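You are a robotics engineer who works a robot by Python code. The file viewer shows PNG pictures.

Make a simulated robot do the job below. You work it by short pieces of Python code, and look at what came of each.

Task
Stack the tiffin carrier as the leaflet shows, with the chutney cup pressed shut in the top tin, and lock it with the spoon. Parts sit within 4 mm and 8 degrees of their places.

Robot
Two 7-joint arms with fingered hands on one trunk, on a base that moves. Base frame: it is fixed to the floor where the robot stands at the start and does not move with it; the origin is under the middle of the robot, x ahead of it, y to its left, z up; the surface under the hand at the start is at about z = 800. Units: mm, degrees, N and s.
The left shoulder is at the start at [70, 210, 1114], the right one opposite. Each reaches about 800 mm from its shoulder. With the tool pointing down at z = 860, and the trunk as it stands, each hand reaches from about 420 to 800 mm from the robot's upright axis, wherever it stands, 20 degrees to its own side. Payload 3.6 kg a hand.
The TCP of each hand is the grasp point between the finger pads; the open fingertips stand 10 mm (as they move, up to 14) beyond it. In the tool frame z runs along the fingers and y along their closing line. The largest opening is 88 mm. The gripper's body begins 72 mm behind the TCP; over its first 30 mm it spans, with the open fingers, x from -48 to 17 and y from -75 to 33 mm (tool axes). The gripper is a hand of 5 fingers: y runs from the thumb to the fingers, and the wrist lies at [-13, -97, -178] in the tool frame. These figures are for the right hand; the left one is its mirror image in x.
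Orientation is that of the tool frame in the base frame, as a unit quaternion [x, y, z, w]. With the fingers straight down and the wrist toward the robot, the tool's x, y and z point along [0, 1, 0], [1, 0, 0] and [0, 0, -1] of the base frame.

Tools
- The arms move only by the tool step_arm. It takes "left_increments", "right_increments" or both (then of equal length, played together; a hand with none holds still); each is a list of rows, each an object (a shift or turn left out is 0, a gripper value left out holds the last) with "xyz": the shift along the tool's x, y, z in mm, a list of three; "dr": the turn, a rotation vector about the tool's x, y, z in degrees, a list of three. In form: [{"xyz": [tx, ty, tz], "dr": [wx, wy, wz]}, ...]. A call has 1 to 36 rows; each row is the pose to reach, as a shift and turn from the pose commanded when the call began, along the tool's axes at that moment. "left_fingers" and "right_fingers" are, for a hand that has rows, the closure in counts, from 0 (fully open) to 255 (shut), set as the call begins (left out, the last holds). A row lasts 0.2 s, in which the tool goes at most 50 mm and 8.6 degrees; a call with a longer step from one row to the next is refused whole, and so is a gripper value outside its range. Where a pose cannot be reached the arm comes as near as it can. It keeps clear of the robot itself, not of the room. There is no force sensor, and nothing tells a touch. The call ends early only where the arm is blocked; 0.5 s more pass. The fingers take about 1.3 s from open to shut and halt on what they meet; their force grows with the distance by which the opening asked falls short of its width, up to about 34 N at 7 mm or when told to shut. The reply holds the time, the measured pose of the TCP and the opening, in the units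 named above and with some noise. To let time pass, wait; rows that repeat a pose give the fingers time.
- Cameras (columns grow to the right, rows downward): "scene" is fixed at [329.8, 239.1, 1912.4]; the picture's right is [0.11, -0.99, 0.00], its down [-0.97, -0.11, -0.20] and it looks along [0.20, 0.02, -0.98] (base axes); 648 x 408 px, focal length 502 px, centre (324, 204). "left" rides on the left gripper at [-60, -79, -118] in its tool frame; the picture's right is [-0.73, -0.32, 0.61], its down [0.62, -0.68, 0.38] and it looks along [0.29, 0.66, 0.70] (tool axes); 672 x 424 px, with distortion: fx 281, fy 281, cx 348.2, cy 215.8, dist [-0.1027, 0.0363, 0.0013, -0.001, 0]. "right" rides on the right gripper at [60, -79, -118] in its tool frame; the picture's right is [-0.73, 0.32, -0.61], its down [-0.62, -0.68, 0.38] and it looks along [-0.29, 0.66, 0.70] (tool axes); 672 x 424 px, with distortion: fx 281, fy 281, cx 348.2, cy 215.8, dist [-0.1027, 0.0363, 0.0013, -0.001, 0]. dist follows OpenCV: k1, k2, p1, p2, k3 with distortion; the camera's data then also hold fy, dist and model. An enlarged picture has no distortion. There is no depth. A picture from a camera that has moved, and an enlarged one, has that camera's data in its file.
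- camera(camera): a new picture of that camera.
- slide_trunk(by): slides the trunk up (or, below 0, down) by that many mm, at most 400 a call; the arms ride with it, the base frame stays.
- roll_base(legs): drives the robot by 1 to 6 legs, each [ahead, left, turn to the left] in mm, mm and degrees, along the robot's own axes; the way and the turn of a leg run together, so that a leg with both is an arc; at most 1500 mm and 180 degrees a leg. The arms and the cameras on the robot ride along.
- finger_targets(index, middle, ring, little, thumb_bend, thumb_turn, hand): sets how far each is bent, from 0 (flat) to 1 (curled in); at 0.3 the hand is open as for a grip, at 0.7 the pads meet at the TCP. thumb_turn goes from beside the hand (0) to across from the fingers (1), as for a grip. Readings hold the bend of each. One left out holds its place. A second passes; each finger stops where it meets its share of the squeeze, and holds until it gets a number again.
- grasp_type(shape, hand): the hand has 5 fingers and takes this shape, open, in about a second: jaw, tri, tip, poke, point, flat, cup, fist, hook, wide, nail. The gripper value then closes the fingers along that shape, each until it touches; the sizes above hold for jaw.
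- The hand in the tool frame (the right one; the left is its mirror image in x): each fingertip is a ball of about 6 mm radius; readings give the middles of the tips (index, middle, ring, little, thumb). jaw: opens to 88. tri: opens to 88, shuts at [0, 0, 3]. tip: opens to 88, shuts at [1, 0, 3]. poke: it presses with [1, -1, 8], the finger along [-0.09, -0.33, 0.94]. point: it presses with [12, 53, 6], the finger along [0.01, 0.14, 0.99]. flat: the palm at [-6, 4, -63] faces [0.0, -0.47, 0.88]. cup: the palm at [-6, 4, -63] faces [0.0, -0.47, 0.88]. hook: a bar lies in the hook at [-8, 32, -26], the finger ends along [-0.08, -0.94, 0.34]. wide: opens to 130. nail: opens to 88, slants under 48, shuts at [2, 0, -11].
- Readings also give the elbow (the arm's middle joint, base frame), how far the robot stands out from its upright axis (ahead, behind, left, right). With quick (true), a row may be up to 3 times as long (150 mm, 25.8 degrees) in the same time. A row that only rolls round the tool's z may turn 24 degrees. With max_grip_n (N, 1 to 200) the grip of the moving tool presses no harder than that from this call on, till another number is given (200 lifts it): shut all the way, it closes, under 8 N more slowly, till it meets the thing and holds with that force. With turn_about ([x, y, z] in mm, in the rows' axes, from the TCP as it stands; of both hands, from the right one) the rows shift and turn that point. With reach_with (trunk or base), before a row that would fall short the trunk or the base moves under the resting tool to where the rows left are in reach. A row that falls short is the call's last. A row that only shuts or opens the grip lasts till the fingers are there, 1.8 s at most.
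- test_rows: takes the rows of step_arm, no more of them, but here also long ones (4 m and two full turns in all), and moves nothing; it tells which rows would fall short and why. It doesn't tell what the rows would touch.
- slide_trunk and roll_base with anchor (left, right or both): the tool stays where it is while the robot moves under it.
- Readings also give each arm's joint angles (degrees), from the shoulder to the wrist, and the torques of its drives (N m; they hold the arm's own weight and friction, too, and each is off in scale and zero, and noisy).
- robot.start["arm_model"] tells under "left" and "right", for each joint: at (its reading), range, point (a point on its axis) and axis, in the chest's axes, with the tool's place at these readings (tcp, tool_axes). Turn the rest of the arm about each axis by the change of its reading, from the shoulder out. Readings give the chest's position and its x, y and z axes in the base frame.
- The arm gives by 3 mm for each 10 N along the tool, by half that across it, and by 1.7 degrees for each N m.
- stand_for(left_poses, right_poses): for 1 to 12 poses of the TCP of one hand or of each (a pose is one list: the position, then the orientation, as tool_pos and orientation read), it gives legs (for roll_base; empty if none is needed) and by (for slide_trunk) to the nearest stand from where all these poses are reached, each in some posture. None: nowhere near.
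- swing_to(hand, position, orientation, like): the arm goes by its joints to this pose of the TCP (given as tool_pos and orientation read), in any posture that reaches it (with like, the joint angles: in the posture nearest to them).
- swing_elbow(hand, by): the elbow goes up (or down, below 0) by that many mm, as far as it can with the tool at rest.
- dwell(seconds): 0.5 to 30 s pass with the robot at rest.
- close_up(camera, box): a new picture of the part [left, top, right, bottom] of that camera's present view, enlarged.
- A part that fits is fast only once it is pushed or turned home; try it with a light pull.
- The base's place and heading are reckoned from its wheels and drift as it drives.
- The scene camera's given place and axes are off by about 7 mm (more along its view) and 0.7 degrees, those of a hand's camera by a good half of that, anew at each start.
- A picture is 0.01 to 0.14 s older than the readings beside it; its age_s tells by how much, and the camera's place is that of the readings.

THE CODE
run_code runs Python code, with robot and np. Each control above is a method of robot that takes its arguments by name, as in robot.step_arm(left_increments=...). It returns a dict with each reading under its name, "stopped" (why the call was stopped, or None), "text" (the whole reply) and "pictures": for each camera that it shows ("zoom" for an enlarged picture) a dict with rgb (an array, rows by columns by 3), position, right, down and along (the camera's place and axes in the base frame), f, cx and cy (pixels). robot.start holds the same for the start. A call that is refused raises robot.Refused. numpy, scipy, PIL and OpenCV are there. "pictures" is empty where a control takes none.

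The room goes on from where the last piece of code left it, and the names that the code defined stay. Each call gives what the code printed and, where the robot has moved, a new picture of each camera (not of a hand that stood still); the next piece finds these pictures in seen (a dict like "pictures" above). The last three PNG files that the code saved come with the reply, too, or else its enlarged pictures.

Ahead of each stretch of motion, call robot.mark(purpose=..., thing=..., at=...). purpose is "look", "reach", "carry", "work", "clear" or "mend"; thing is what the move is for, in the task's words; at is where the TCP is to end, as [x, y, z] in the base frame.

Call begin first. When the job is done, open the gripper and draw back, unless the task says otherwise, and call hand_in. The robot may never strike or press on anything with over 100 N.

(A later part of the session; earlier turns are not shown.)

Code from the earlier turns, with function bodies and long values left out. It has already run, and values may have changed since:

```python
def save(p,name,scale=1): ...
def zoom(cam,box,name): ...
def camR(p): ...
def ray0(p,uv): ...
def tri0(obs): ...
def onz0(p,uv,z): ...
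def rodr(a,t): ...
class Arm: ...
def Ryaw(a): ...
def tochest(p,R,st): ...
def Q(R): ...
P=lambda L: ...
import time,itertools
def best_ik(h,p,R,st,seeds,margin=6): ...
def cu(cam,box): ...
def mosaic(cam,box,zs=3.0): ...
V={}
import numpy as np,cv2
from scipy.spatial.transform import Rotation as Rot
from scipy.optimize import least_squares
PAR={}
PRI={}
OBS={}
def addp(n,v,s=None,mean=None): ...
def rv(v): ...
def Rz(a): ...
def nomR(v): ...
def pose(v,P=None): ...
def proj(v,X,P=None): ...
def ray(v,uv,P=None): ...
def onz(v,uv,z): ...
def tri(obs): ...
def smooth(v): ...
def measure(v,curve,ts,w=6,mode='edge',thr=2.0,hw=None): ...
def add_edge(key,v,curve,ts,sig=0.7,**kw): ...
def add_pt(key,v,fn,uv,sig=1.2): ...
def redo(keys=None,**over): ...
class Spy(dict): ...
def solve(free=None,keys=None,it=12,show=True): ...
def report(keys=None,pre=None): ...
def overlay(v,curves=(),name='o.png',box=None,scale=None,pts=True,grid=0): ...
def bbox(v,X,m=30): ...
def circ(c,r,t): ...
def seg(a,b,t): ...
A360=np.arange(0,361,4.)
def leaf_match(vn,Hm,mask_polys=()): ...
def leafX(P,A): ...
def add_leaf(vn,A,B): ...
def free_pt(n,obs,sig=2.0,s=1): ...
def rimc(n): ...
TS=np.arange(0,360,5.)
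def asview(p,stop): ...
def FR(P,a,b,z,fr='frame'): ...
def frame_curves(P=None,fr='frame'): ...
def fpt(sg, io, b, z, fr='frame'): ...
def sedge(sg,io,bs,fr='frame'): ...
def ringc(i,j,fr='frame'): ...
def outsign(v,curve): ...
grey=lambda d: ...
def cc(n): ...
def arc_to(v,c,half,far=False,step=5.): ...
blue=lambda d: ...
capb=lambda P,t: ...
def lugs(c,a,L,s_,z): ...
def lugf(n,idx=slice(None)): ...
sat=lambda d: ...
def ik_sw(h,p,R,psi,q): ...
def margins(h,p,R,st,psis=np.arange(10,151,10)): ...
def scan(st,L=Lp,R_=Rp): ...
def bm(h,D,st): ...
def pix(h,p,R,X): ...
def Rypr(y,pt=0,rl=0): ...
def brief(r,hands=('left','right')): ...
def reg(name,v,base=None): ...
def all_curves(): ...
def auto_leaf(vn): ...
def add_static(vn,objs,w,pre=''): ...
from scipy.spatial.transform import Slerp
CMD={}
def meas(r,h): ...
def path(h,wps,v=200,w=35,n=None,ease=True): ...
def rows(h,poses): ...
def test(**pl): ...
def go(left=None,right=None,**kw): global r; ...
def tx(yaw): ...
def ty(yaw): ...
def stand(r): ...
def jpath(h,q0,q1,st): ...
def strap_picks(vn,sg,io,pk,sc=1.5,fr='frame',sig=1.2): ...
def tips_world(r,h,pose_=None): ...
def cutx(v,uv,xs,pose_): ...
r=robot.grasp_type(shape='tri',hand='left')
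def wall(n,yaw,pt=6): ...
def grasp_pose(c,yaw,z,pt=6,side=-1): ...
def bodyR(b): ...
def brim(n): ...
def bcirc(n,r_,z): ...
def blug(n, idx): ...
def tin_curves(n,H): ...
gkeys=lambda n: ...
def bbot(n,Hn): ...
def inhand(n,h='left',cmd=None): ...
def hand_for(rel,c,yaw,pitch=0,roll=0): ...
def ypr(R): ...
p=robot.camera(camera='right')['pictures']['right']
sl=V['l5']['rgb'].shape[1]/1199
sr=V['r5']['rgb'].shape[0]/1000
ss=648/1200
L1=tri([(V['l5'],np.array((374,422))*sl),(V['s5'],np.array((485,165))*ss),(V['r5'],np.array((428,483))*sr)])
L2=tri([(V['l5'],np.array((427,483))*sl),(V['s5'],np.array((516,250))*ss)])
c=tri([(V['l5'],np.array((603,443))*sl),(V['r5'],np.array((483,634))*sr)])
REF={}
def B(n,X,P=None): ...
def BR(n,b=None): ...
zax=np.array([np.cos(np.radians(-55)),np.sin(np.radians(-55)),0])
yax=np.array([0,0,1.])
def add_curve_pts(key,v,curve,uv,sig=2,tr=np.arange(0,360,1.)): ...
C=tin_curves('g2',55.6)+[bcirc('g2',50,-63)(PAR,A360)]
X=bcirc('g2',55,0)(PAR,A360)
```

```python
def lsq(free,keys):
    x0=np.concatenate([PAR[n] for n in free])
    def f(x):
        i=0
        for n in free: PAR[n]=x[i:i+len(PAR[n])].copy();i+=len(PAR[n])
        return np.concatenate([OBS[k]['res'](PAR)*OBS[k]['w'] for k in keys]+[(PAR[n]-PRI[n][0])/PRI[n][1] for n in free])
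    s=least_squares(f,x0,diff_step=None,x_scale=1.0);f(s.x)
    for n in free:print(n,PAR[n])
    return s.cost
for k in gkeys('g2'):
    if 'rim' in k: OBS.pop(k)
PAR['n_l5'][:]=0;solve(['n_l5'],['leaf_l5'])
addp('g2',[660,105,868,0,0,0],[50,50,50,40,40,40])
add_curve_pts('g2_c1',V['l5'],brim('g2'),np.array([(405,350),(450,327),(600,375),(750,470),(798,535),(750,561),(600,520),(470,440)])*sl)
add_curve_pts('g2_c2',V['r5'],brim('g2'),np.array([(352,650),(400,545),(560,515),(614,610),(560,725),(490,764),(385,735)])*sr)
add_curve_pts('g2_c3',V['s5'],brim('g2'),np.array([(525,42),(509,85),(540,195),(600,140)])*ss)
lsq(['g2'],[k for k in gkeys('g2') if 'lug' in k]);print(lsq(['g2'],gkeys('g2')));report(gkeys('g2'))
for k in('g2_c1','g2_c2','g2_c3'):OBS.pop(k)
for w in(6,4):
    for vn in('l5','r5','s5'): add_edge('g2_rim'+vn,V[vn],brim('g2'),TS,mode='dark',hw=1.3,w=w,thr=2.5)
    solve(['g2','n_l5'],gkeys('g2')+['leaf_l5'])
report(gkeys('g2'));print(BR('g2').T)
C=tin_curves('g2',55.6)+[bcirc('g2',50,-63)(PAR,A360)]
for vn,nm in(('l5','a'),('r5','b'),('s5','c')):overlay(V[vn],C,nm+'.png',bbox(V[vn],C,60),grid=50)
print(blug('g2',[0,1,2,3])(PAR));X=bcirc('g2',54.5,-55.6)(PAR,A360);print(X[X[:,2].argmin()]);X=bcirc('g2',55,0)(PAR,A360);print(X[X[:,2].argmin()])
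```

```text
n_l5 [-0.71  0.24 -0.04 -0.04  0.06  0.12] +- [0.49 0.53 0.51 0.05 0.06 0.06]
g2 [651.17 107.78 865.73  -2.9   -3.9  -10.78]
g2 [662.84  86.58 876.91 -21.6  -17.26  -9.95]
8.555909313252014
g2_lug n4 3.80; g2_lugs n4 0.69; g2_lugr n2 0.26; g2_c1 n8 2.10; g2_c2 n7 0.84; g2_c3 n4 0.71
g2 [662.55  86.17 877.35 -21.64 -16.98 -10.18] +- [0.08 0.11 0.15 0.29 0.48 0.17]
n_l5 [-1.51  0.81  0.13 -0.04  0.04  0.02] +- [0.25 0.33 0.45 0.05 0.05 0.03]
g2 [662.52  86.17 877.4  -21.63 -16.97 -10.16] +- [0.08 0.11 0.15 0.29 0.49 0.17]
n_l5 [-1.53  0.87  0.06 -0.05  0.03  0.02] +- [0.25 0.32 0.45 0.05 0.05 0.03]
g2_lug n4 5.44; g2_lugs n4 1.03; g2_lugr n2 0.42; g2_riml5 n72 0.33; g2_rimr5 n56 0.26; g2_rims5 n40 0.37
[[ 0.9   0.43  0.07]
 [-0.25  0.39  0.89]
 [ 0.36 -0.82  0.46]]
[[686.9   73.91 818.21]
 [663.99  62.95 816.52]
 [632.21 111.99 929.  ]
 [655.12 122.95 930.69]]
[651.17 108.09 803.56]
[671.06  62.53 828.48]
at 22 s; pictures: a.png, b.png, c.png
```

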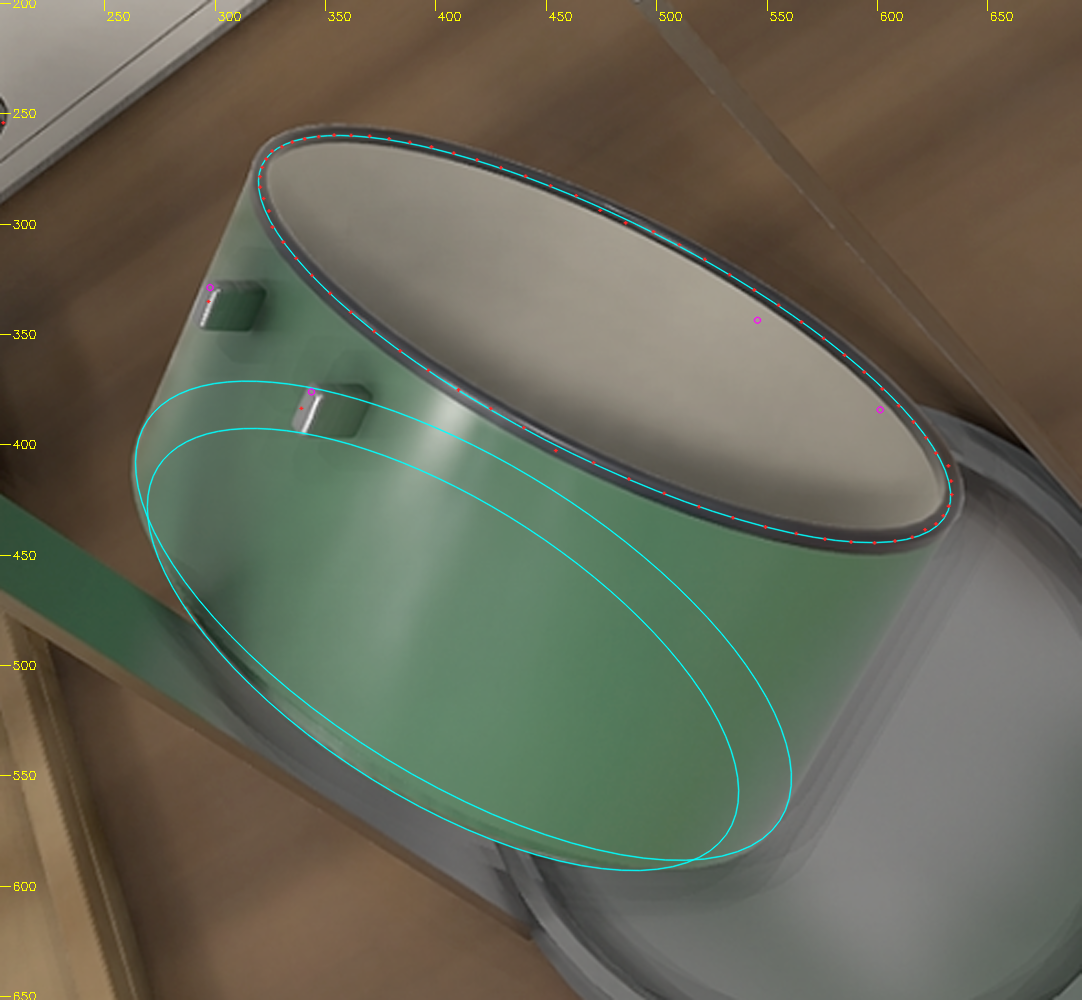

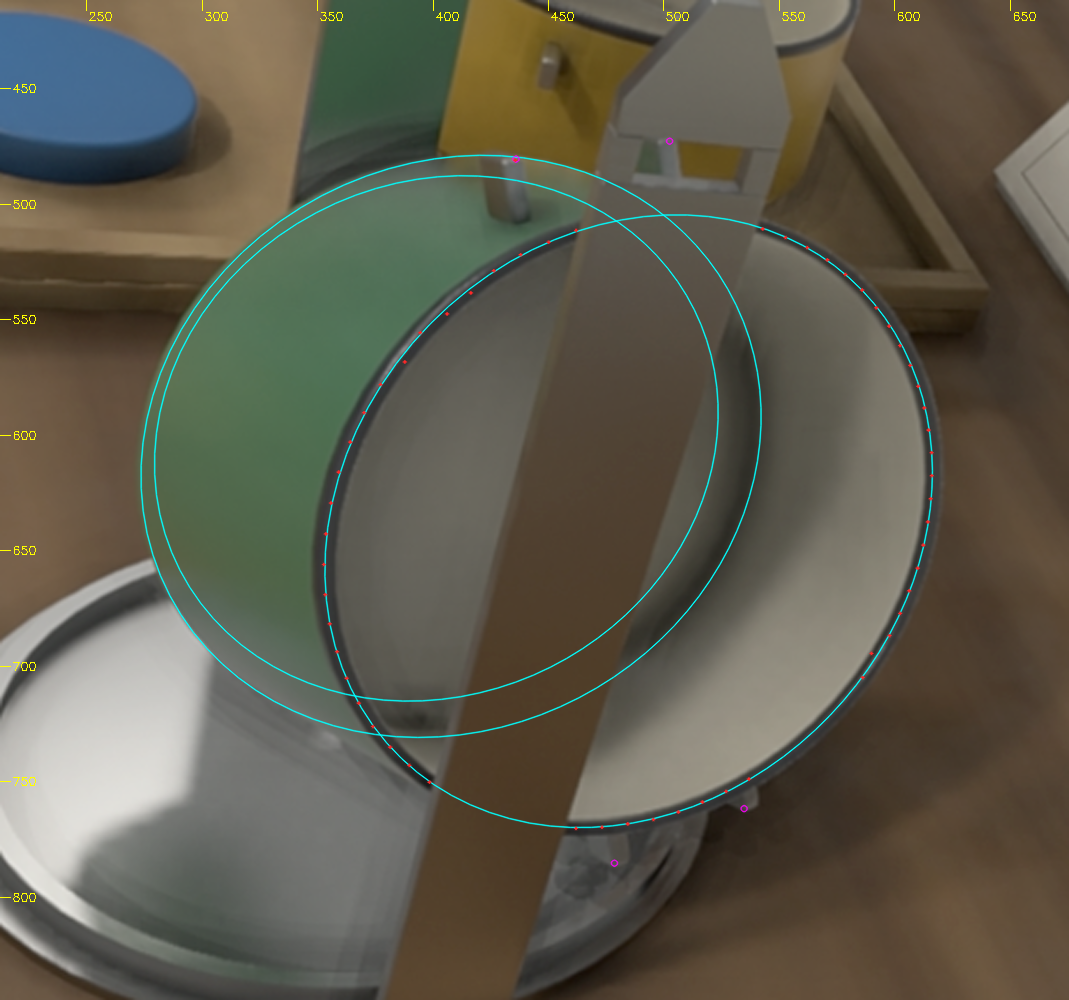

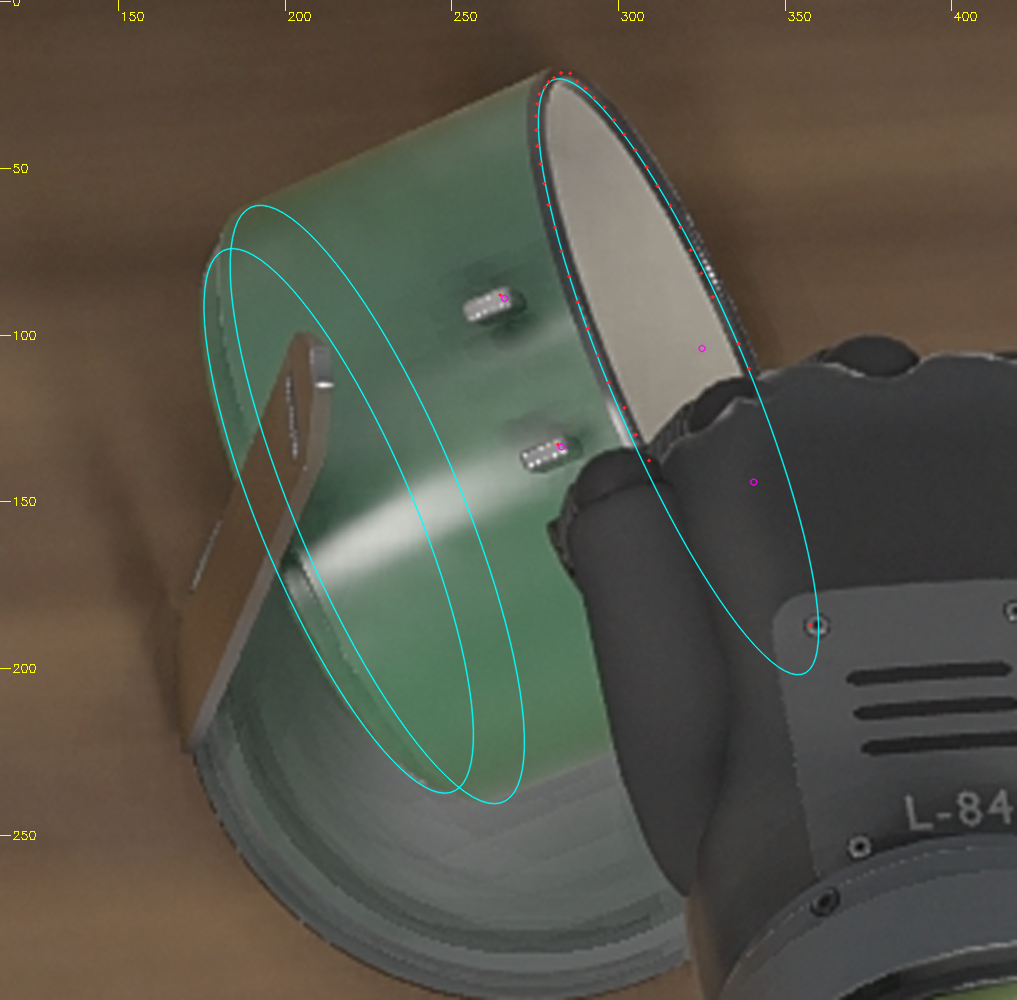

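```python
# side trolley and its trays, for clearance
print('tray corner',tri([(V['s0'],np.array((1046,322))/.6),(V['r0'],np.array((945,878))/.6)]), tri([(V['s0'],np.array((996,22))/.6),(V['r0'],np.array((1022,350))/.6)]))
print('table corner',onz(V['r0'],np.array((896,1018))/.6,800),'trolley corner',tri([(V['s0'],np.array((1032,338))/.6),(V['r0'],np.array((958,925))/.6)]))
def hand_model(h,gap=30):
    m=1 if h=='right' else -1;S=[]
    def cap(a,b,r,n=5):
        for s in np.linspace(0,1,n): p=np.array(a,float)*(1-s)+np.array(b,float)*s;S.append([p[0]*m,p[1],p[2],r])
    g=gap/2+6
    for x in(7,-7): cap((x,g,3),(x,g*.55+26,-14),7,3);cap((x,g*.55+26,-14),(x+1,25,-52),8)
    for x in(-23,-33): cap((x,-5,-50),(x,22,-28),7.5,3);cap((x,22,-28),(x-4,22,-58),8,3)
    cap((0,-g,3),(0,-g*.55-17,-13),7.5,3);cap((0,-g*.55-17,-13),(0,-25,-45),11);cap((0,-25,-45),(0,-25,-75),20,3)
    for x in(-30,-13,2): cap((x,12,-62),(x*.8-3,-45,-110),19)
    cap((-13,-58,-126),(-13,-97,-178),46,4);cap((60,-79,-118),(66,-93,-133),19,2);cap((60,-90,-135),(20,-80,-145),9)
    return np.array(S)
def frame_pts(fr='frame'):
    zz=np.arange(803,1002,4.);return np.vstack([FR(PAR,sg*58.4,b,zz,fr) for sg in(1,-1) for b in(-9,-4.5,0,4.5,9)])
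FP=frame_pts()
def clear(h,p,R,gap=30,FP_=None):
    S=hand_model(h,gap);X=S[:,:3]@R.T+p;F=FP if FP_ is None else FP_
    d=np.linalg.norm(X[:,None]-F[None],axis=2).min(1)-S[:,3]-1.3
    n=np.array([np.cos(np.radians(-30))*np.cos(np.radians(11)),np.cos(np.radians(-30))*np.sin(np.radians(11)),-.5])
    lf=-(X-[915,106,920])@n-S[:,3]
    return round(d.min()),round((X[:,2]-S[:,3]).min()-800),round(lf.min())
Rg=BR('g2');cg=PAR['g2'][:3]
def top_pinch(phi,pt,rl,c=cg,Rb=Rg,dep=17):
    u=Rb@[np.sin(np.radians(phi)),np.cos(np.radians(phi)),0];z=-Rb[:,2];R=np.array([np.cross(u,z),u,z]).T
    R=R@rv(np.array([0,rl,0.]))@rv(np.array([pt,0,0.]));return c+53.7*u+dep*z-R@[0,0,3.],R
st=stand(r);out=[]
for phi,pt,rl in itertools.product([36,50],[0,10,20],[-40,-20,0,20,40]):
    p,R=top_pinch(phi,pt,rl);row=[]
    for s2 in[st,(st[0],st[1],st[2],1080),(140,20,10,1120),(140,0,25,1120)]:
        row.append(round(max(x[0] for x in margins('right',p,R,s2,np.arange(10,141,15)))))
    print(phi,pt,rl,'wrist',(p+R@[-13,-97,-178]).round(),'clear',clear('right',p,R),row)
```

```text
tray corner (array([612.42, -96.79, 994.22]), [88.5, 88.5]) (array([1095.87, -118.37,  822.73]), [2.22, 2.22])
table corner [ 518.41 -213.99  800.  ] trolley corner (array([ 569.9 ,  -49.52, 1073.61]), [85.75, 85.75])
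36 0 -40 wrist [602. -57. 954.] clear (-18, 87, 184) [58, 49, 40, 28]
36 0 -20 wrist [661. -73. 940.] clear (0, 87, 170) [30, 40, 55, 42]
36 0 0 wrist [718. -70. 913.] clear (23, 67, 144) [-99, 10, 31, 38]
36 0 20 wrist [766. -51. 878.] clear (38, 32, 85) [-99, -99, -2, 11]
36 0 40 wrist [799. -15. 837.] clear (46, -9, 31) [-99, -99, -99, -24]
36 10 -40 wrist [608. -48. 988.] clear (-18, 90, 182) [60, 48, 38, 27]
36 10 -20 wrist [672. -66. 973.] clear (5, 89, 169) [33, 40, 55, 42]
36 10 0 wrist [734. -63. 945.] clear (29, 89, 145) [-99, 7, 29, 37]
36 10 20 wrist [786. -42. 906.] clear (41, 60, 81) [-99, -99, -10, 8]
36 10 40 wrist [822.  -5. 863.] clear (43, 17, 23) [-99, -99, -99, -99]
36 20 -40 wrist [ 617.  -34. 1019.] clear (-25, 93, 179) [53, 49, 39, 28]
36 20 -20 wrist [ 684.  -52. 1004.] clear (5, 92, 167) [35, 37, 44, 43]
36 20 0 wrist [748. -50. 975.] clear (35, 91, 145) [-99, 2, 26, 36]
36 20 20 wrist [802. -28. 935.] clear (38, 87, 79) [-99, -99, -99, 4]
36 20 40 wrist [840.  11. 890.] clear (39, 44, 18) [-99, -99, -99, -99]
50 0 -40 wrist [604. -43. 978.] clear (-18, 82, 166) [61, 48, 39, 27]
50 0 -20 wrist [657. -66. 954.] clear (7, 82, 152) [41, 49, 53, 40]
50 0 0 wrist [708. -73. 917.] clear (28, 71, 136) [-99, 21, 41, 49]
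50 0 20 wrist [750. -62. 871.] clear (41, 25, 98) [-99, -99, 12, 22]
50 0 40 wrist [777. -34. 822.] clear (51, -24, 45) [-99, -99, -99, -5]
50 10 -40 wrist [ 618.  -32. 1009.] clear (-24, 85, 163) [57, 50, 41, 29]
50 10 -20 wrist [676. -58. 984.] clear (8, 85, 150) [40, 45, 52, 42]
50 10 0 wrist [731. -65. 944.] clear (33, 84, 133) [-99, 13, 36, 44]
50 10 20 wrist [776. -53. 895.] clear (47, 49, 86) [-99, -99, 2, 16]
50 10 40 wrist [806. -24. 841.] clear (56, -5, 29) [-99, -99, -99, -27]
50 20 -40 wrist [ 635.  -17. 1037.] clear (-32, 89, 159) [56, 47, 44, 32]
50 20 -20 wrist [ 695.  -44. 1011.] clear (-2, 88, 147) [36, 36, 41, 46]
50 20 0 wrist [752. -52. 969.] clear (30, 87, 130) [-99, 3, 29, 39]
50 20 20 wrist [799. -40. 918.] clear (52, 70, 76) [-99, -99, -99, 9]
50 20 40 wrist [830.  -9. 862.] clear (53, 16, 16) [-99, -99, -99, -99]
at 22 s; pictures: none, as the robot has not moved
```

```python
def tin_cloud(c,Rb,H=55.6):
    t=np.arange(0,360,4.);X=[circ([0,0,z],55,t) for z in np.linspace(1,-H,10)]+[circ([0,0,-H-8.4],r_,t) for r_ in(50,44,38,30,20,10)]
    X+=[np.array([[sx*12.7,sy*L,z]]) for sx in(1,-1) for sy in(1,-1) for L in(58,63.3) for z in(-8.4,-14.5)]
    return np.vstack(X)@Rb.T+c
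def tin_clear(c,Rb):
    X=tin_cloud(c,Rb);d=np.linalg.norm(X[:,None]-FP[None],axis=2).min(0)-1.3;n=len(FP)//2
    near=np.linalg.norm(X[:,:2]-PAR['frame'][:2],axis=1)<60
    return round(d[:n].min(),1),round(d[n:].min(),1),round(X[:,2].min(),1),round(X[near,2].min(),1) if near.any() else None
PHI=40;gp=top_pinch(PHI,8,-12);relg=(gp[1].T@(cg-gp[0]),gp[1].T@Rg)
def hand_of(rel,c,Rb): R=Rb@rel[1].T;return np.array(c,float)-R@rel[0],R
bx,by,bz=Rg.T
print('now',tin_clear(cg,Rg))
ex=[cg+[4,-2,12],cg+[30,5,14],cg+[75,8,16],cg+[78,-60,16]]
for c in ex: print(c,tin_clear(c,Rg),clear('right',*hand_of(relg,c,Rg)))
# upright end pose, and tilted poses about the lower foot edge
CF=np.array([668,-62,864.]);YG=15   # closing yaw of the tin at the end
def pivot_pose(tilt,CF=CF,YG=YG,dz=0):
    Rb0=Rz(YG);u=Rb0@[np.sin(np.radians(PHI)),np.cos(np.radians(PHI)),0];piv=CF-50*u-[0,0,64];ax=np.cross(u,[0,0,1.])
    Rt=rv(ax*tilt);return piv+Rt@(CF-piv)+[0,0,dz],Rt@Rb0
for t in(64,50,35,20,0):
    c,Rb=pivot_pose(t);hp=hand_of(relg,c,Rb);print(t,c,tin_clear(c,Rb),hp[0],ypr(hp[1]),clear('right',*hp),round(max(x[0] for x in margins('right',*hp,st,np.arange(10,141,15)))))
pre=(gp[0]+70*bz,gp[1])
PA=path('right',[(pre[0]+[10,-40,40],Slerp([0,1],Rot.from_matrix([CMD['right'][1],gp[1]]))(0.75).as_matrix()),pre],v=120)
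print([clear('right',*p,gap=50) for p in PA]);print([clear('right',gp[0]+d*bz,gp[1]) for d in(50,30,10,0)])
test(right=PA+[gp]+[hand_of(relg,c,Rg) for c in ex]+[hand_of(relg,*pivot_pose(t)) for t in(64,50,35,20,0)])
```

```text
now (np.float64(0.8), np.float64(9.4), np.float64(803.1), np.float64(803.1))
[666.52  84.17 889.4 ] (np.float64(3.4), np.float64(7.1), np.float64(815.1), np.float64(815.1)) (20, 100, 161)
[692.52  91.17 891.4 ] (np.float64(11.7), np.float64(15.1), np.float64(817.1), np.float64(817.1)) (24, 102, 139)
[737.52  94.17 893.4 ] (np.float64(45.9), np.float64(45.1), np.float64(819.1), np.float64(833.9)) (43, 104, 101)
[740.52  26.17 893.4 ] (np.float64(92.3), np.float64(20.0), np.float64(819.1), np.float64(864.0)) (87, 104, 110)
64 [ 631.82 -139.58  873.  ] (np.float64(213.3), np.float64(97.9), np.float64(799.2), None) [ 646.64 -106.34  915.46] [ 62.02 -56.14  -9.41] (123, 86, 249) 36
50 [ 639.73 -122.62  879.44] (np.float64(198.8), np.float64(82.3), np.float64(800.0), None) [658.44 -81.05 911.84] [ 62.76 -42.15 -10.39] (94, 88, 230) 51
35 [ 648.66 -103.46  881.1 ] (np.float64(185.7), np.float64(69.0), np.float64(800.0), None) [670.26 -55.7  900.6 ] [ 63.14 -27.16 -11.04] (66, 81, 207) 52
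20 [657.47 -84.57 877.24] (np.float64(175.1), np.float64(58.3), np.float64(800.0), None) [680.44 -33.85 882.51] [ 63.3  -12.17 -11.53] (48, 68, 182) 51
0 [668. -62. 864.] (np.float64(159.3), np.float64(42.8), np.float64(800.0), None) [690.31 -12.69 849.91] [ 63.33   7.82 -12.11] (28, 36, 149) 43
[(121, 205, 257), (105, 198, 247), (89, 190, 235), (75, 182, 223), (64, 175, 212), (58, 167, 200), (55, 158, 189), (45, 146, 179), (37, 132, 171), (34, 119, 165), (32, 113, 162)]
[(26, 110, 161), (20, 101, 160), (18, 92, 159), (17, 88, 158)]
right hand would fall short: row 15, 16, 17 (row 15: joint 6 at its end (1 is at the shoulder); short by 36.0 mm and 0.0 degrees; another posture of the arm reaches the last pose; with reach_with the robot looks for a place from which the rows are in reach)
right fingertips at the last pose, as now bent (base frame): [[707.0, 32.0, 841.0], [720.0, 26.0, 843.0], [732.0, 21.0, 849.0], [741.0, 18.0, 867.0], [667.0, -58.0, 856.0]]
at 22 s; pictures: scene
```

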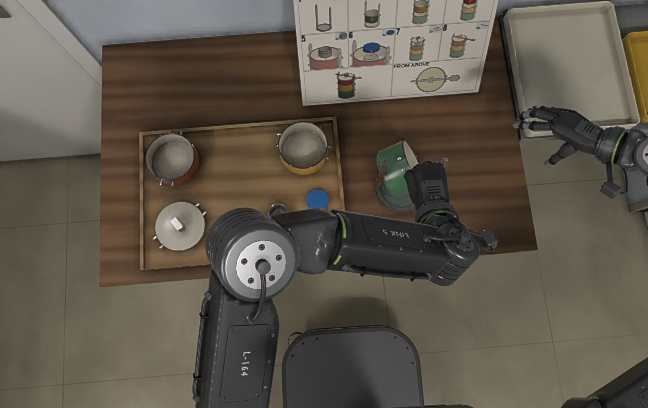

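```python
rs=FR(PAR,-58.4,0,0)[0]
def swing(a,d): return rs+Rz(a)@(cg-rs)+d,Rz(a)@Rg
EX=[swing(0,[3,-2,12]),swing(-14,[10,0,14]),swing(-28,[26,-6,15]),swing(-36,[28,-80,15]),pivot_pose(64,dz=9)]
CMD_save=dict(CMD);CMD['right']=gp
PE=path('right',[hand_of(relg,*e) for e in EX],v=60,w=15);print(len(PE))
for p,R in PE: print(p.round(),ypr(R).round(),tin_clear(p+R@relg[0],R@relg[1]),clear('right',p,R))
CMD=CMD_save
test(right=PA+[gp]+[hand_of(relg,*e) for e in EX]+[hand_of(relg,*pivot_pose(t)) for t in(64,50,35,20,0)])
```

```text
32
[679. 128. 917.] [ 62. -40.  32.] (np.float64(1.7), np.float64(8.2), np.float64(809.3), np.float64(809.3)) (18, 94, 160)
[684. 126. 921.] [ 61. -40.  32.] (np.float64(4.1), np.float64(6.8), np.float64(813.6), np.float64(813.6)) (20, 98, 159)
[689. 124. 923.] [ 58. -40.  32.] (np.float64(6.3), np.float64(6.6), np.float64(815.7), np.float64(815.7)) (21, 100, 157)
[695. 122. 923.] [ 55. -40.  32.] (np.float64(8.7), np.float64(6.7), np.float64(816.1), np.float64(816.1)) (23, 101, 154)
[700. 120. 924.] [ 52. -40.  32.] (np.float64(10.9), np.float64(7.3), np.float64(816.6), np.float64(816.6)) (24, 101, 151)
[706. 117. 924.] [ 49. -40.  32.] (np.float64(13.8), np.float64(7.9), np.float64(816.9), np.float64(816.9)) (23, 101, 147)
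[713. 114. 925.] [ 46. -40.  32.] (np.float64(18.1), np.float64(7.8), np.float64(817.3), np.float64(817.3)) (21, 102, 144)
[719. 109. 925.] [ 43. -40.  32.] (np.float64(23.7), np.float64(7.9), np.float64(817.5), np.float64(817.5)) (21, 102, 140)
[726. 104. 925.] [ 40. -40.  32.] (np.float64(30.0), np.float64(8.7), np.float64(817.7), np.float64(818.4)) (20, 102, 136)
[733. 100. 925.] [ 37. -40.  32.] (np.float64(36.8), np.float64(10.0), np.float64(817.9), np.float64(819.3)) (19, 102, 133)
[738.  93. 925.] [ 34. -40.  32.] (np.float64(44.0), np.float64(9.6), np.float64(818.0), np.float64(821.5)) (20, 102, 131)
[741.  83. 925.] [ 33. -40.  32.] (np.float64(52.3), np.float64(5.8), np.float64(818.1), np.float64(822.9)) (28, 103, 131)
[743.  71. 925.] [ 32. -40.  32.] (np.float64(61.2), np.float64(2.7), np.float64(818.1), np.float64(826.2)) (37, 103, 132)
[744.  59. 925.] [ 31. -40.  32.] (np.float64(70.6), np.float64(4.3), np.float64(818.1), np.float64(828.0)) (47, 103, 134)
[745.  47. 925.] [ 30. -40.  32.] (np.float64(80.2), np.float64(6.8), np.float64(818.1), np.float64(834.4)) (56, 103, 135)
[747.  36. 925.] [ 29. -40.  32.] (np.float64(90.2), np.float64(9.9), np.float64(818.1), np.float64(842.1)) (65, 103, 137)
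[748.  24. 925.] [ 27. -40.  32.] (np.float64(100.3), np.float64(13.2), np.float64(818.1), np.float64(856.8)) (73, 103, 138)
[747.  13. 925.] [ 26. -40.  32.] (np.float64(108.7), np.float64(14.5), np.float64(818.1), None) (78, 103, 141)
[742.   3. 925.] [ 28. -41.  31.] (np.float64(116.5), np.float64(14.4), np.float64(816.9), None) (81, 102, 147)
[735.  -6. 925.] [ 30. -43.  28.] (np.float64(123.0), np.float64(14.9), np.float64(815.7), None) (82, 102, 155)
[727. -15. 925.] [ 32. -45.  26.] (np.float64(129.7), np.float64(18.2), np.float64(814.5), None) (84, 101, 164)
[719. -24. 925.] [ 34. -46.  23.] (np.float64(136.9), np.float64(22.3), np.float64(813.5), None) (86, 101, 173)
[711. -33. 925.] [ 36. -48.  20.] (np.float64(144.5), np.float64(28.4), np.float64(812.5), None) (85, 100, 182)
[703. -42. 925.] [ 39. -49.  17.] (np.float64(152.4), np.float64(35.7), np.float64(811.6), None) (85, 100, 191)
[695. -51. 925.] [ 41. -50.  14.] (np.float64(160.7), np.float64(43.9), np.float64(810.8), None) (87, 99, 200)
[687. -60. 925.] [ 44. -52.  11.] (np.float64(168.9), np.float64(52.1), np.float64(810.1), None) (91, 99, 209)
[679. -69. 925.] [ 47. -53.   7.] (np.float64(177.2), np.float64(60.4), np.float64(809.6), None) (95, 99, 217)
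[672. -78. 925.] [ 51. -54.   3.] (np.float64(185.6), np.float64(68.9), np.float64(809.1), None) (101, 98, 226)
[664. -87. 925.] [ 54. -55.  -0.] (np.float64(194.2), np.float64(77.8), np.float64(808.7), None) (108, 98, 235)
[656. -96. 925.] [ 58. -55.  -5.] (np.float64(203.0), np.float64(87.0), np.float64(808.4), None) (115, 97, 244)
[ 650. -103.  924.] [ 60. -56.  -8.] (np.float64(209.7), np.float64(94.1), np.float64(808.2), None) (120, 97, 250)
[ 647. -106.  924.] [ 62. -56.  -9.] (np.float64(213.3), np.float64(97.9), np.float64(808.2), None) (123, 95, 253)
every row is in reach
right fingertips at the last pose, as now bent (base frame): [[707.0, 32.0, 841.0], [720.0, 26.0, 843.0], [732.0, 21.0, 849.0], [741.0, 18.0, 867.0], [667.0, -58.0, 856.0]]
at 22 s; pictures: scene
```

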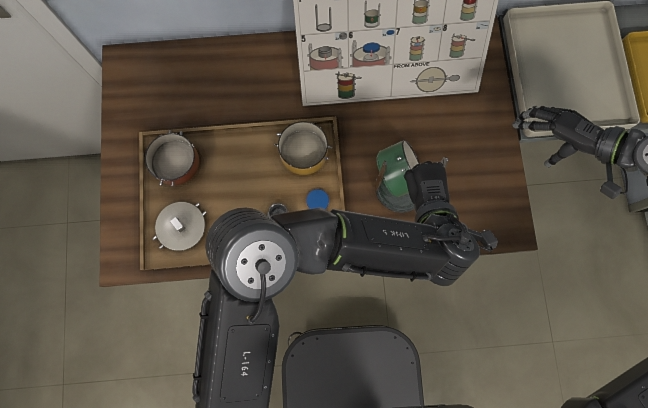

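```python
robot.mark(purpose='mend',thing='green tin',at=[float(x) for x in gp[0]])
r=robot.grasp_type(shape='tri',hand='right');brief(r,['right'])
PA=path('right',[(pre[0]+[10,-40,40],Slerp([0,1],Rot.from_matrix([CMD['right'][1],gp[1]]))(0.75).as_matrix()),pre,(gp[0]+28*bz,gp[1])],v=120)
go(right=PA,right_fingers=170)
reg('r6',mosaic('right',[120,60,480,424],2));V['l6']=asview(mosaic('left',[380,220,620,424],3),'l5')
for w in(12,5):
    add_edge('g2_rimr6',V['r6'],brim('g2'),TS,mode='dark',hw=1.3,w=w,thr=2.5);solve(['g2','n_r6','n_l5'],gkeys('g2')+['leaf_l5'])
report(gkeys('g2'))
C=tin_curves('g2',55.6)+list(tips_world(r,'right')[[0,1,4]])
overlay(V['r6'],C+frame_curves(),'a.png');overlay(V['l6'],C,'b.png')
```

```text
t 23.0 stopped None
right [679.7, -110.5, 1029.9] ypr [ 49.81 -20.1   15.09] gap 86.0 q [81.5, 72.1, -87.1, 81.9, 140.8, -48.6, -51.3] 
   tq [8.29, 2.69, 5.37, -0.73, 0.32, 0.25, 0.19] tips [[6.7, 48.9, 2.0], [-6.7, 50.2, 3.0], [-21.5, -5.8, -41.1], [-30.3, -7.5, -47.3], [0.7, -49.8, 0.9]] bend [0.31, 0.3, 0.91, 0.92, 0.3, 0.97]
robot [68.0, 121.8, 9.6] chest [72.0, 120.9, 1201.6]
t 26.9 stopped None
right [687.2, 104.2, 923.8] ypr [ 62.25 -39.91  32.4 ] gap 27.8 q [53.5, 29.8, -55.8, 46.0, 144.9, -67.0, -75.5] 
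   tq [11.41, 4.52, 3.44, 1.95, 0.6, -0.16, 0.26] tips [[7.3, 19.1, 2.7], [-7.1, 19.7, 3.7], [-20.9, -6.2, -45.9], [-31.4, -7.6, -52.1], [0.4, -22.5, 3.2]] bend [0.57, 0.57, 0.95, 0.96, 0.57, 1.0]
robot [68.0, 121.8, 9.6] chest [73.1, 120.6, 1200.7]
   err right [-0.66 -1.6   0.63] [ 0.19 -0.15 -0.  ]
g2 [662.48  86.13 877.49 -21.6  -16.93 -10.11] +- [0.08 0.11 0.15 0.29 0.49 0.17]
n_r6 [ 0.55 -0.17 -1.33 -0.11 -0.04 -0.05] +- [0.24 0.26 0.27 0.09 0.1  0.09]
n_l5 [-1.45  0.79  0.06 -0.04  0.04  0.03] +- [0.25 0.32 0.45 0.05 0.05 0.03]
g2 [662.49  86.13 877.49 -21.59 -16.94 -10.12] +- [0.08 0.11 0.15 0.29 0.49 0.17]
n_r6 [ 0.56 -0.11 -1.32 -0.11 -0.04 -0.04] +- [0.24 0.24 0.26 0.09 0.09 0.09]
n_l5 [-1.45  0.79  0.06 -0.04  0.04  0.03] +- [0.25 0.32 0.45 0.05 0.05 0.03]
g2_lug n4 5.47; g2_lugs n4 1.13; g2_lugr n2 0.51; g2_riml5 n72 0.31; g2_rimr5 n56 0.30; g2_rims5 n40 0.48; g2_rimr6 n36 0.26
at 27 s; pictures: scene, right, a.png, b.png
```

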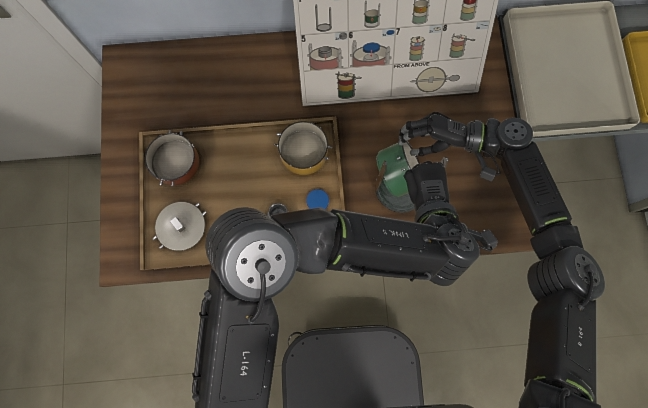

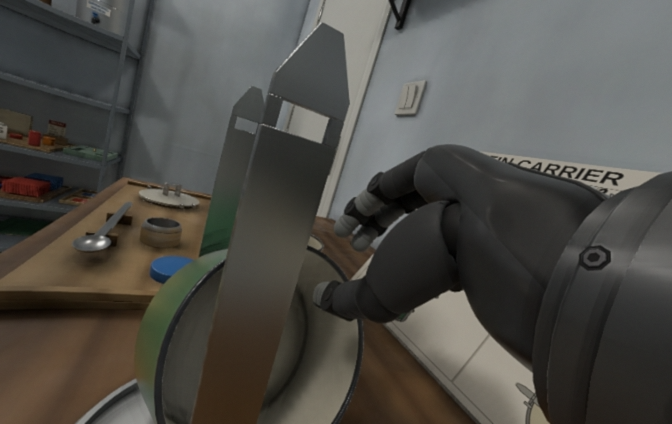

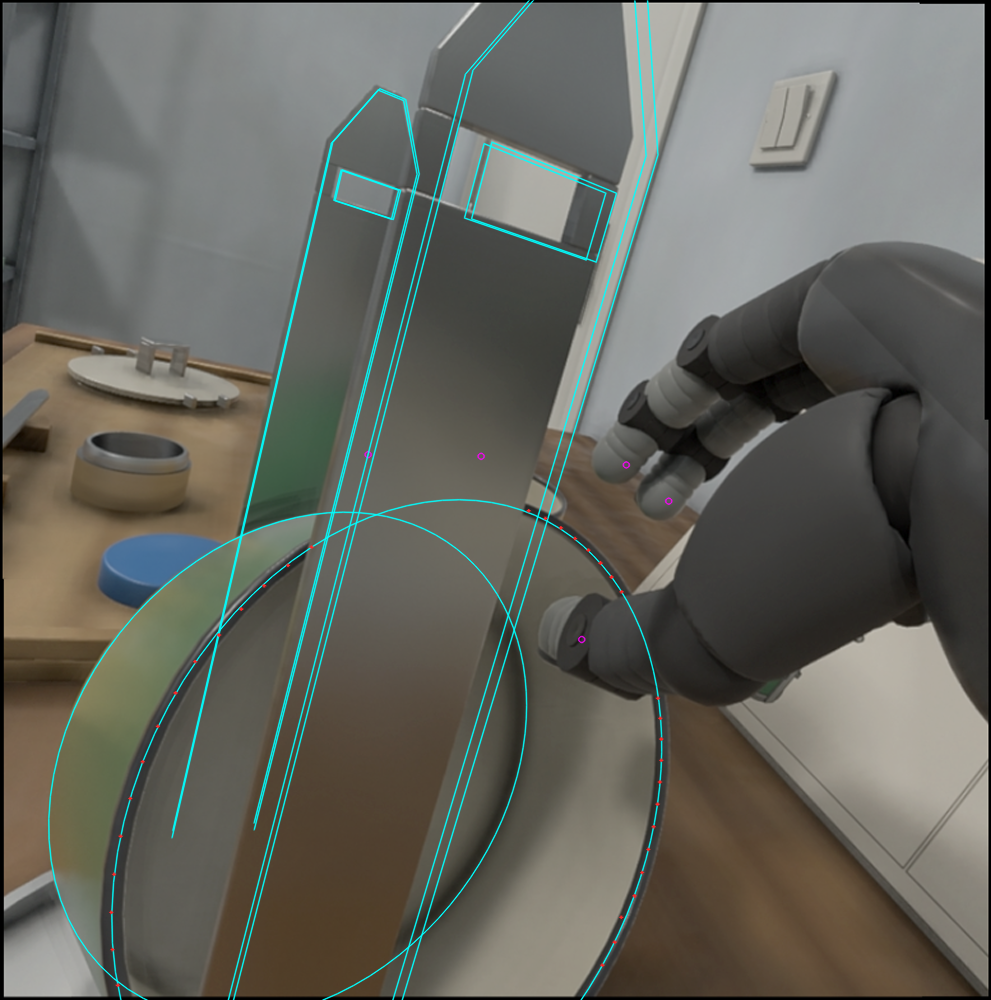

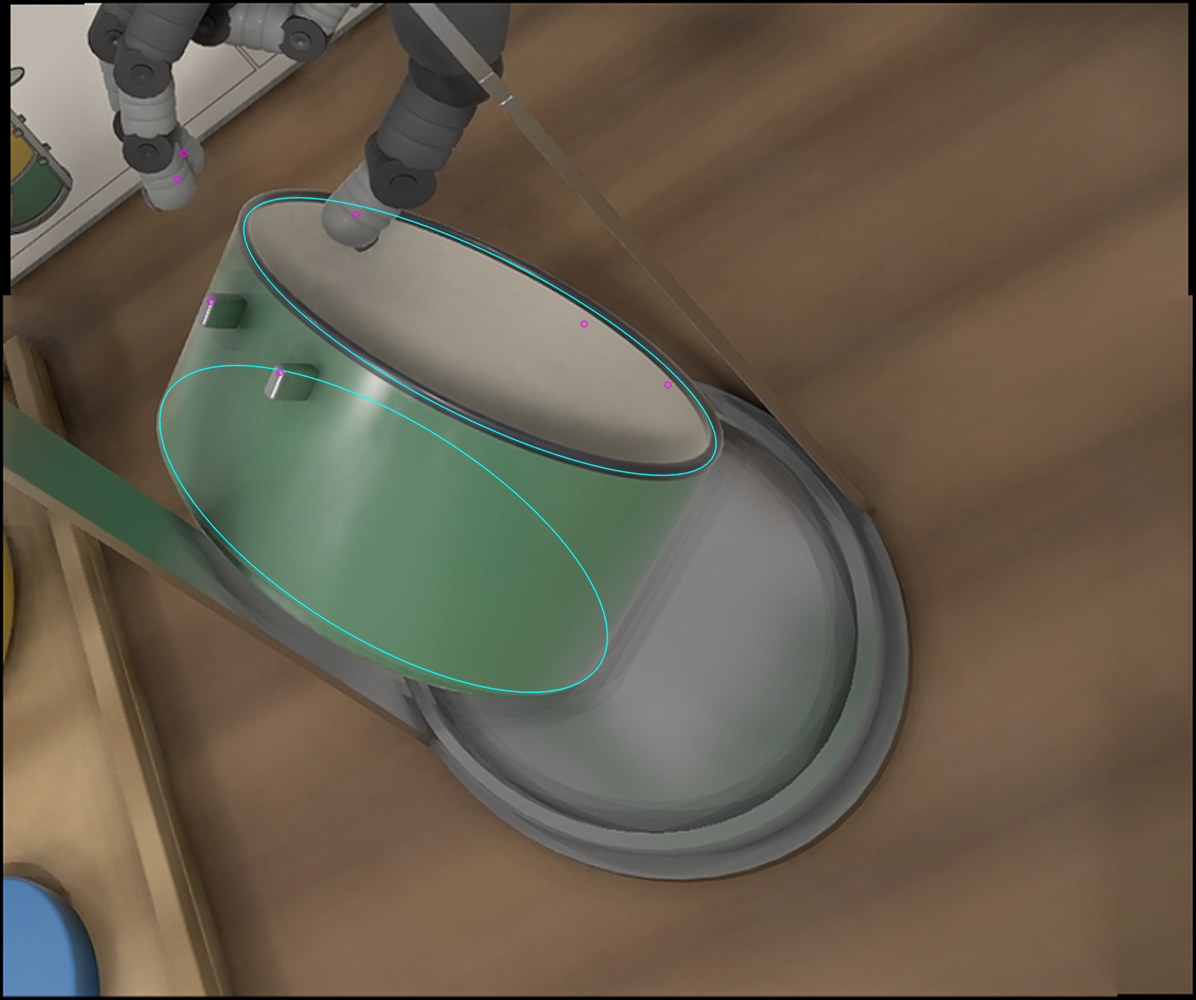

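```python
robot.mark(purpose='mend',thing='green tin',at=[float(x) for x in gp[0]])
go(right=path('right',[gp],n=3))
go(right=[gp],right_fingers=255,max_grip_n=20)
go(right=path('right',[hand_of(relg,*EX[0])],n=2))
def refit(n,src,views,ws=(14,7,4),ts=TS,sig=None):
    REF[n]=BR(src).copy() if isinstance(src,str) else src[1].copy();c=PAR[src][:3] if isinstance(src,str) else src[0]
    addp(n,[*c,0,0,0],sig or [8,8,8,6,6,6])
    for w in ws:
        for vn in views: add_edge(n+'_rim'+vn,V[vn],brim(n),ts,mode='dark',hw=1.3,w=w,thr=2.5)
        solve([n],gkeys(n),show=False)
    report(gkeys(n));print(n,PAR[n])
V['l7']=asview(mosaic('left',[380,220,620,424],3),'l5');V['s7']=asview(cu('scene',[350,120,480,225]),'s0')
refit('g3',EX[0],['l7','s7'],ws=(25,12,5))
C=tin_curves('g3',55.6);overlay(V['l7'],C,'a.png');overlay(V['s7'],C,'b.png')
```

```text
t 27.8 stopped None
right [676.5, 127.2, 910.9] ypr [ 62.04 -39.73  32.43] gap 27.8 q [50.5, 27.6, -52.5, 48.3, 140.8, -64.4, -74.8] 
   tq [11.47, 2.95, 3.33, 1.85, 0.5, -0.24, 0.22] tips [[7.3, 19.1, 2.7], [-7.1, 19.7, 3.7], [-20.9, -6.2, -45.9], [-31.4, -7.6, -52.1], [0.4, -22.5, 3.2]] bend [0.57, 0.57, 0.95, 0.96, 0.57, 1.0]
robot [68.0, 121.8, 9.6] chest [73.1, 120.7, 1200.8]
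   err right [-1.39 -1.43  0.51] [ 0.04 -0.05 -0.19]
t 29.5 stopped None
right [676.1, 127.8, 910.0] ypr [ 62.04 -39.73  32.43] gap 0.2 q [50.5, 27.6, -52.5, 48.2, 140.9, -64.3, -74.8] 
   tq [11.42, 3.28, 3.78, 2.43, 0.8, -0.17, 0.24] tips [[9.1, 3.6, 2.7], [-8.6, 3.5, 3.0], [-20.9, -5.7, -47.8], [-30.5, -7.0, -53.9], [-0.3, -5.3, 2.0]] bend [0.71, 0.71, 0.97, 0.98, 0.71, 1.0]
robot [68.0, 121.8, 9.6] chest [73.3, 120.7, 1200.8]
   err right [-1.79 -0.83 -0.39] [ 0.04 -0.05 -0.19]
t 30.5 stopped None
right [680.3, 127.1, 922.5] ypr [ 62.04 -39.73  32.43] gap 0.2 q [51.1, 28.5, -52.2, 49.9, 140.5, -64.0, -73.0] 
   tq [12.44, 3.13, 4.08, 2.15, 0.83, -0.4, 0.22] tips [[8.7, 2.3, 3.4], [-9.4, 4.8, 1.2], [-20.9, -5.0, -53.8], [-31.0, -4.7, -58.4], [-1.0, -5.0, 1.4]] bend [0.71, 0.71, 1.0, 1.0, 0.71, 1.0]
robot [68.0, 121.8, 9.6] chest [73.3, 120.6, 1200.8]
   err right [-0.59  0.47  0.11] [ 0.04 -0.05 -0.19]
g3_riml7 n65 0.40; g3_rims7 n22 0.26
g3 [672.11  81.47 890.47  -4.08  -6.52   0.9 ]
at 31 s; pictures: scene, right, a.png, b.png
```

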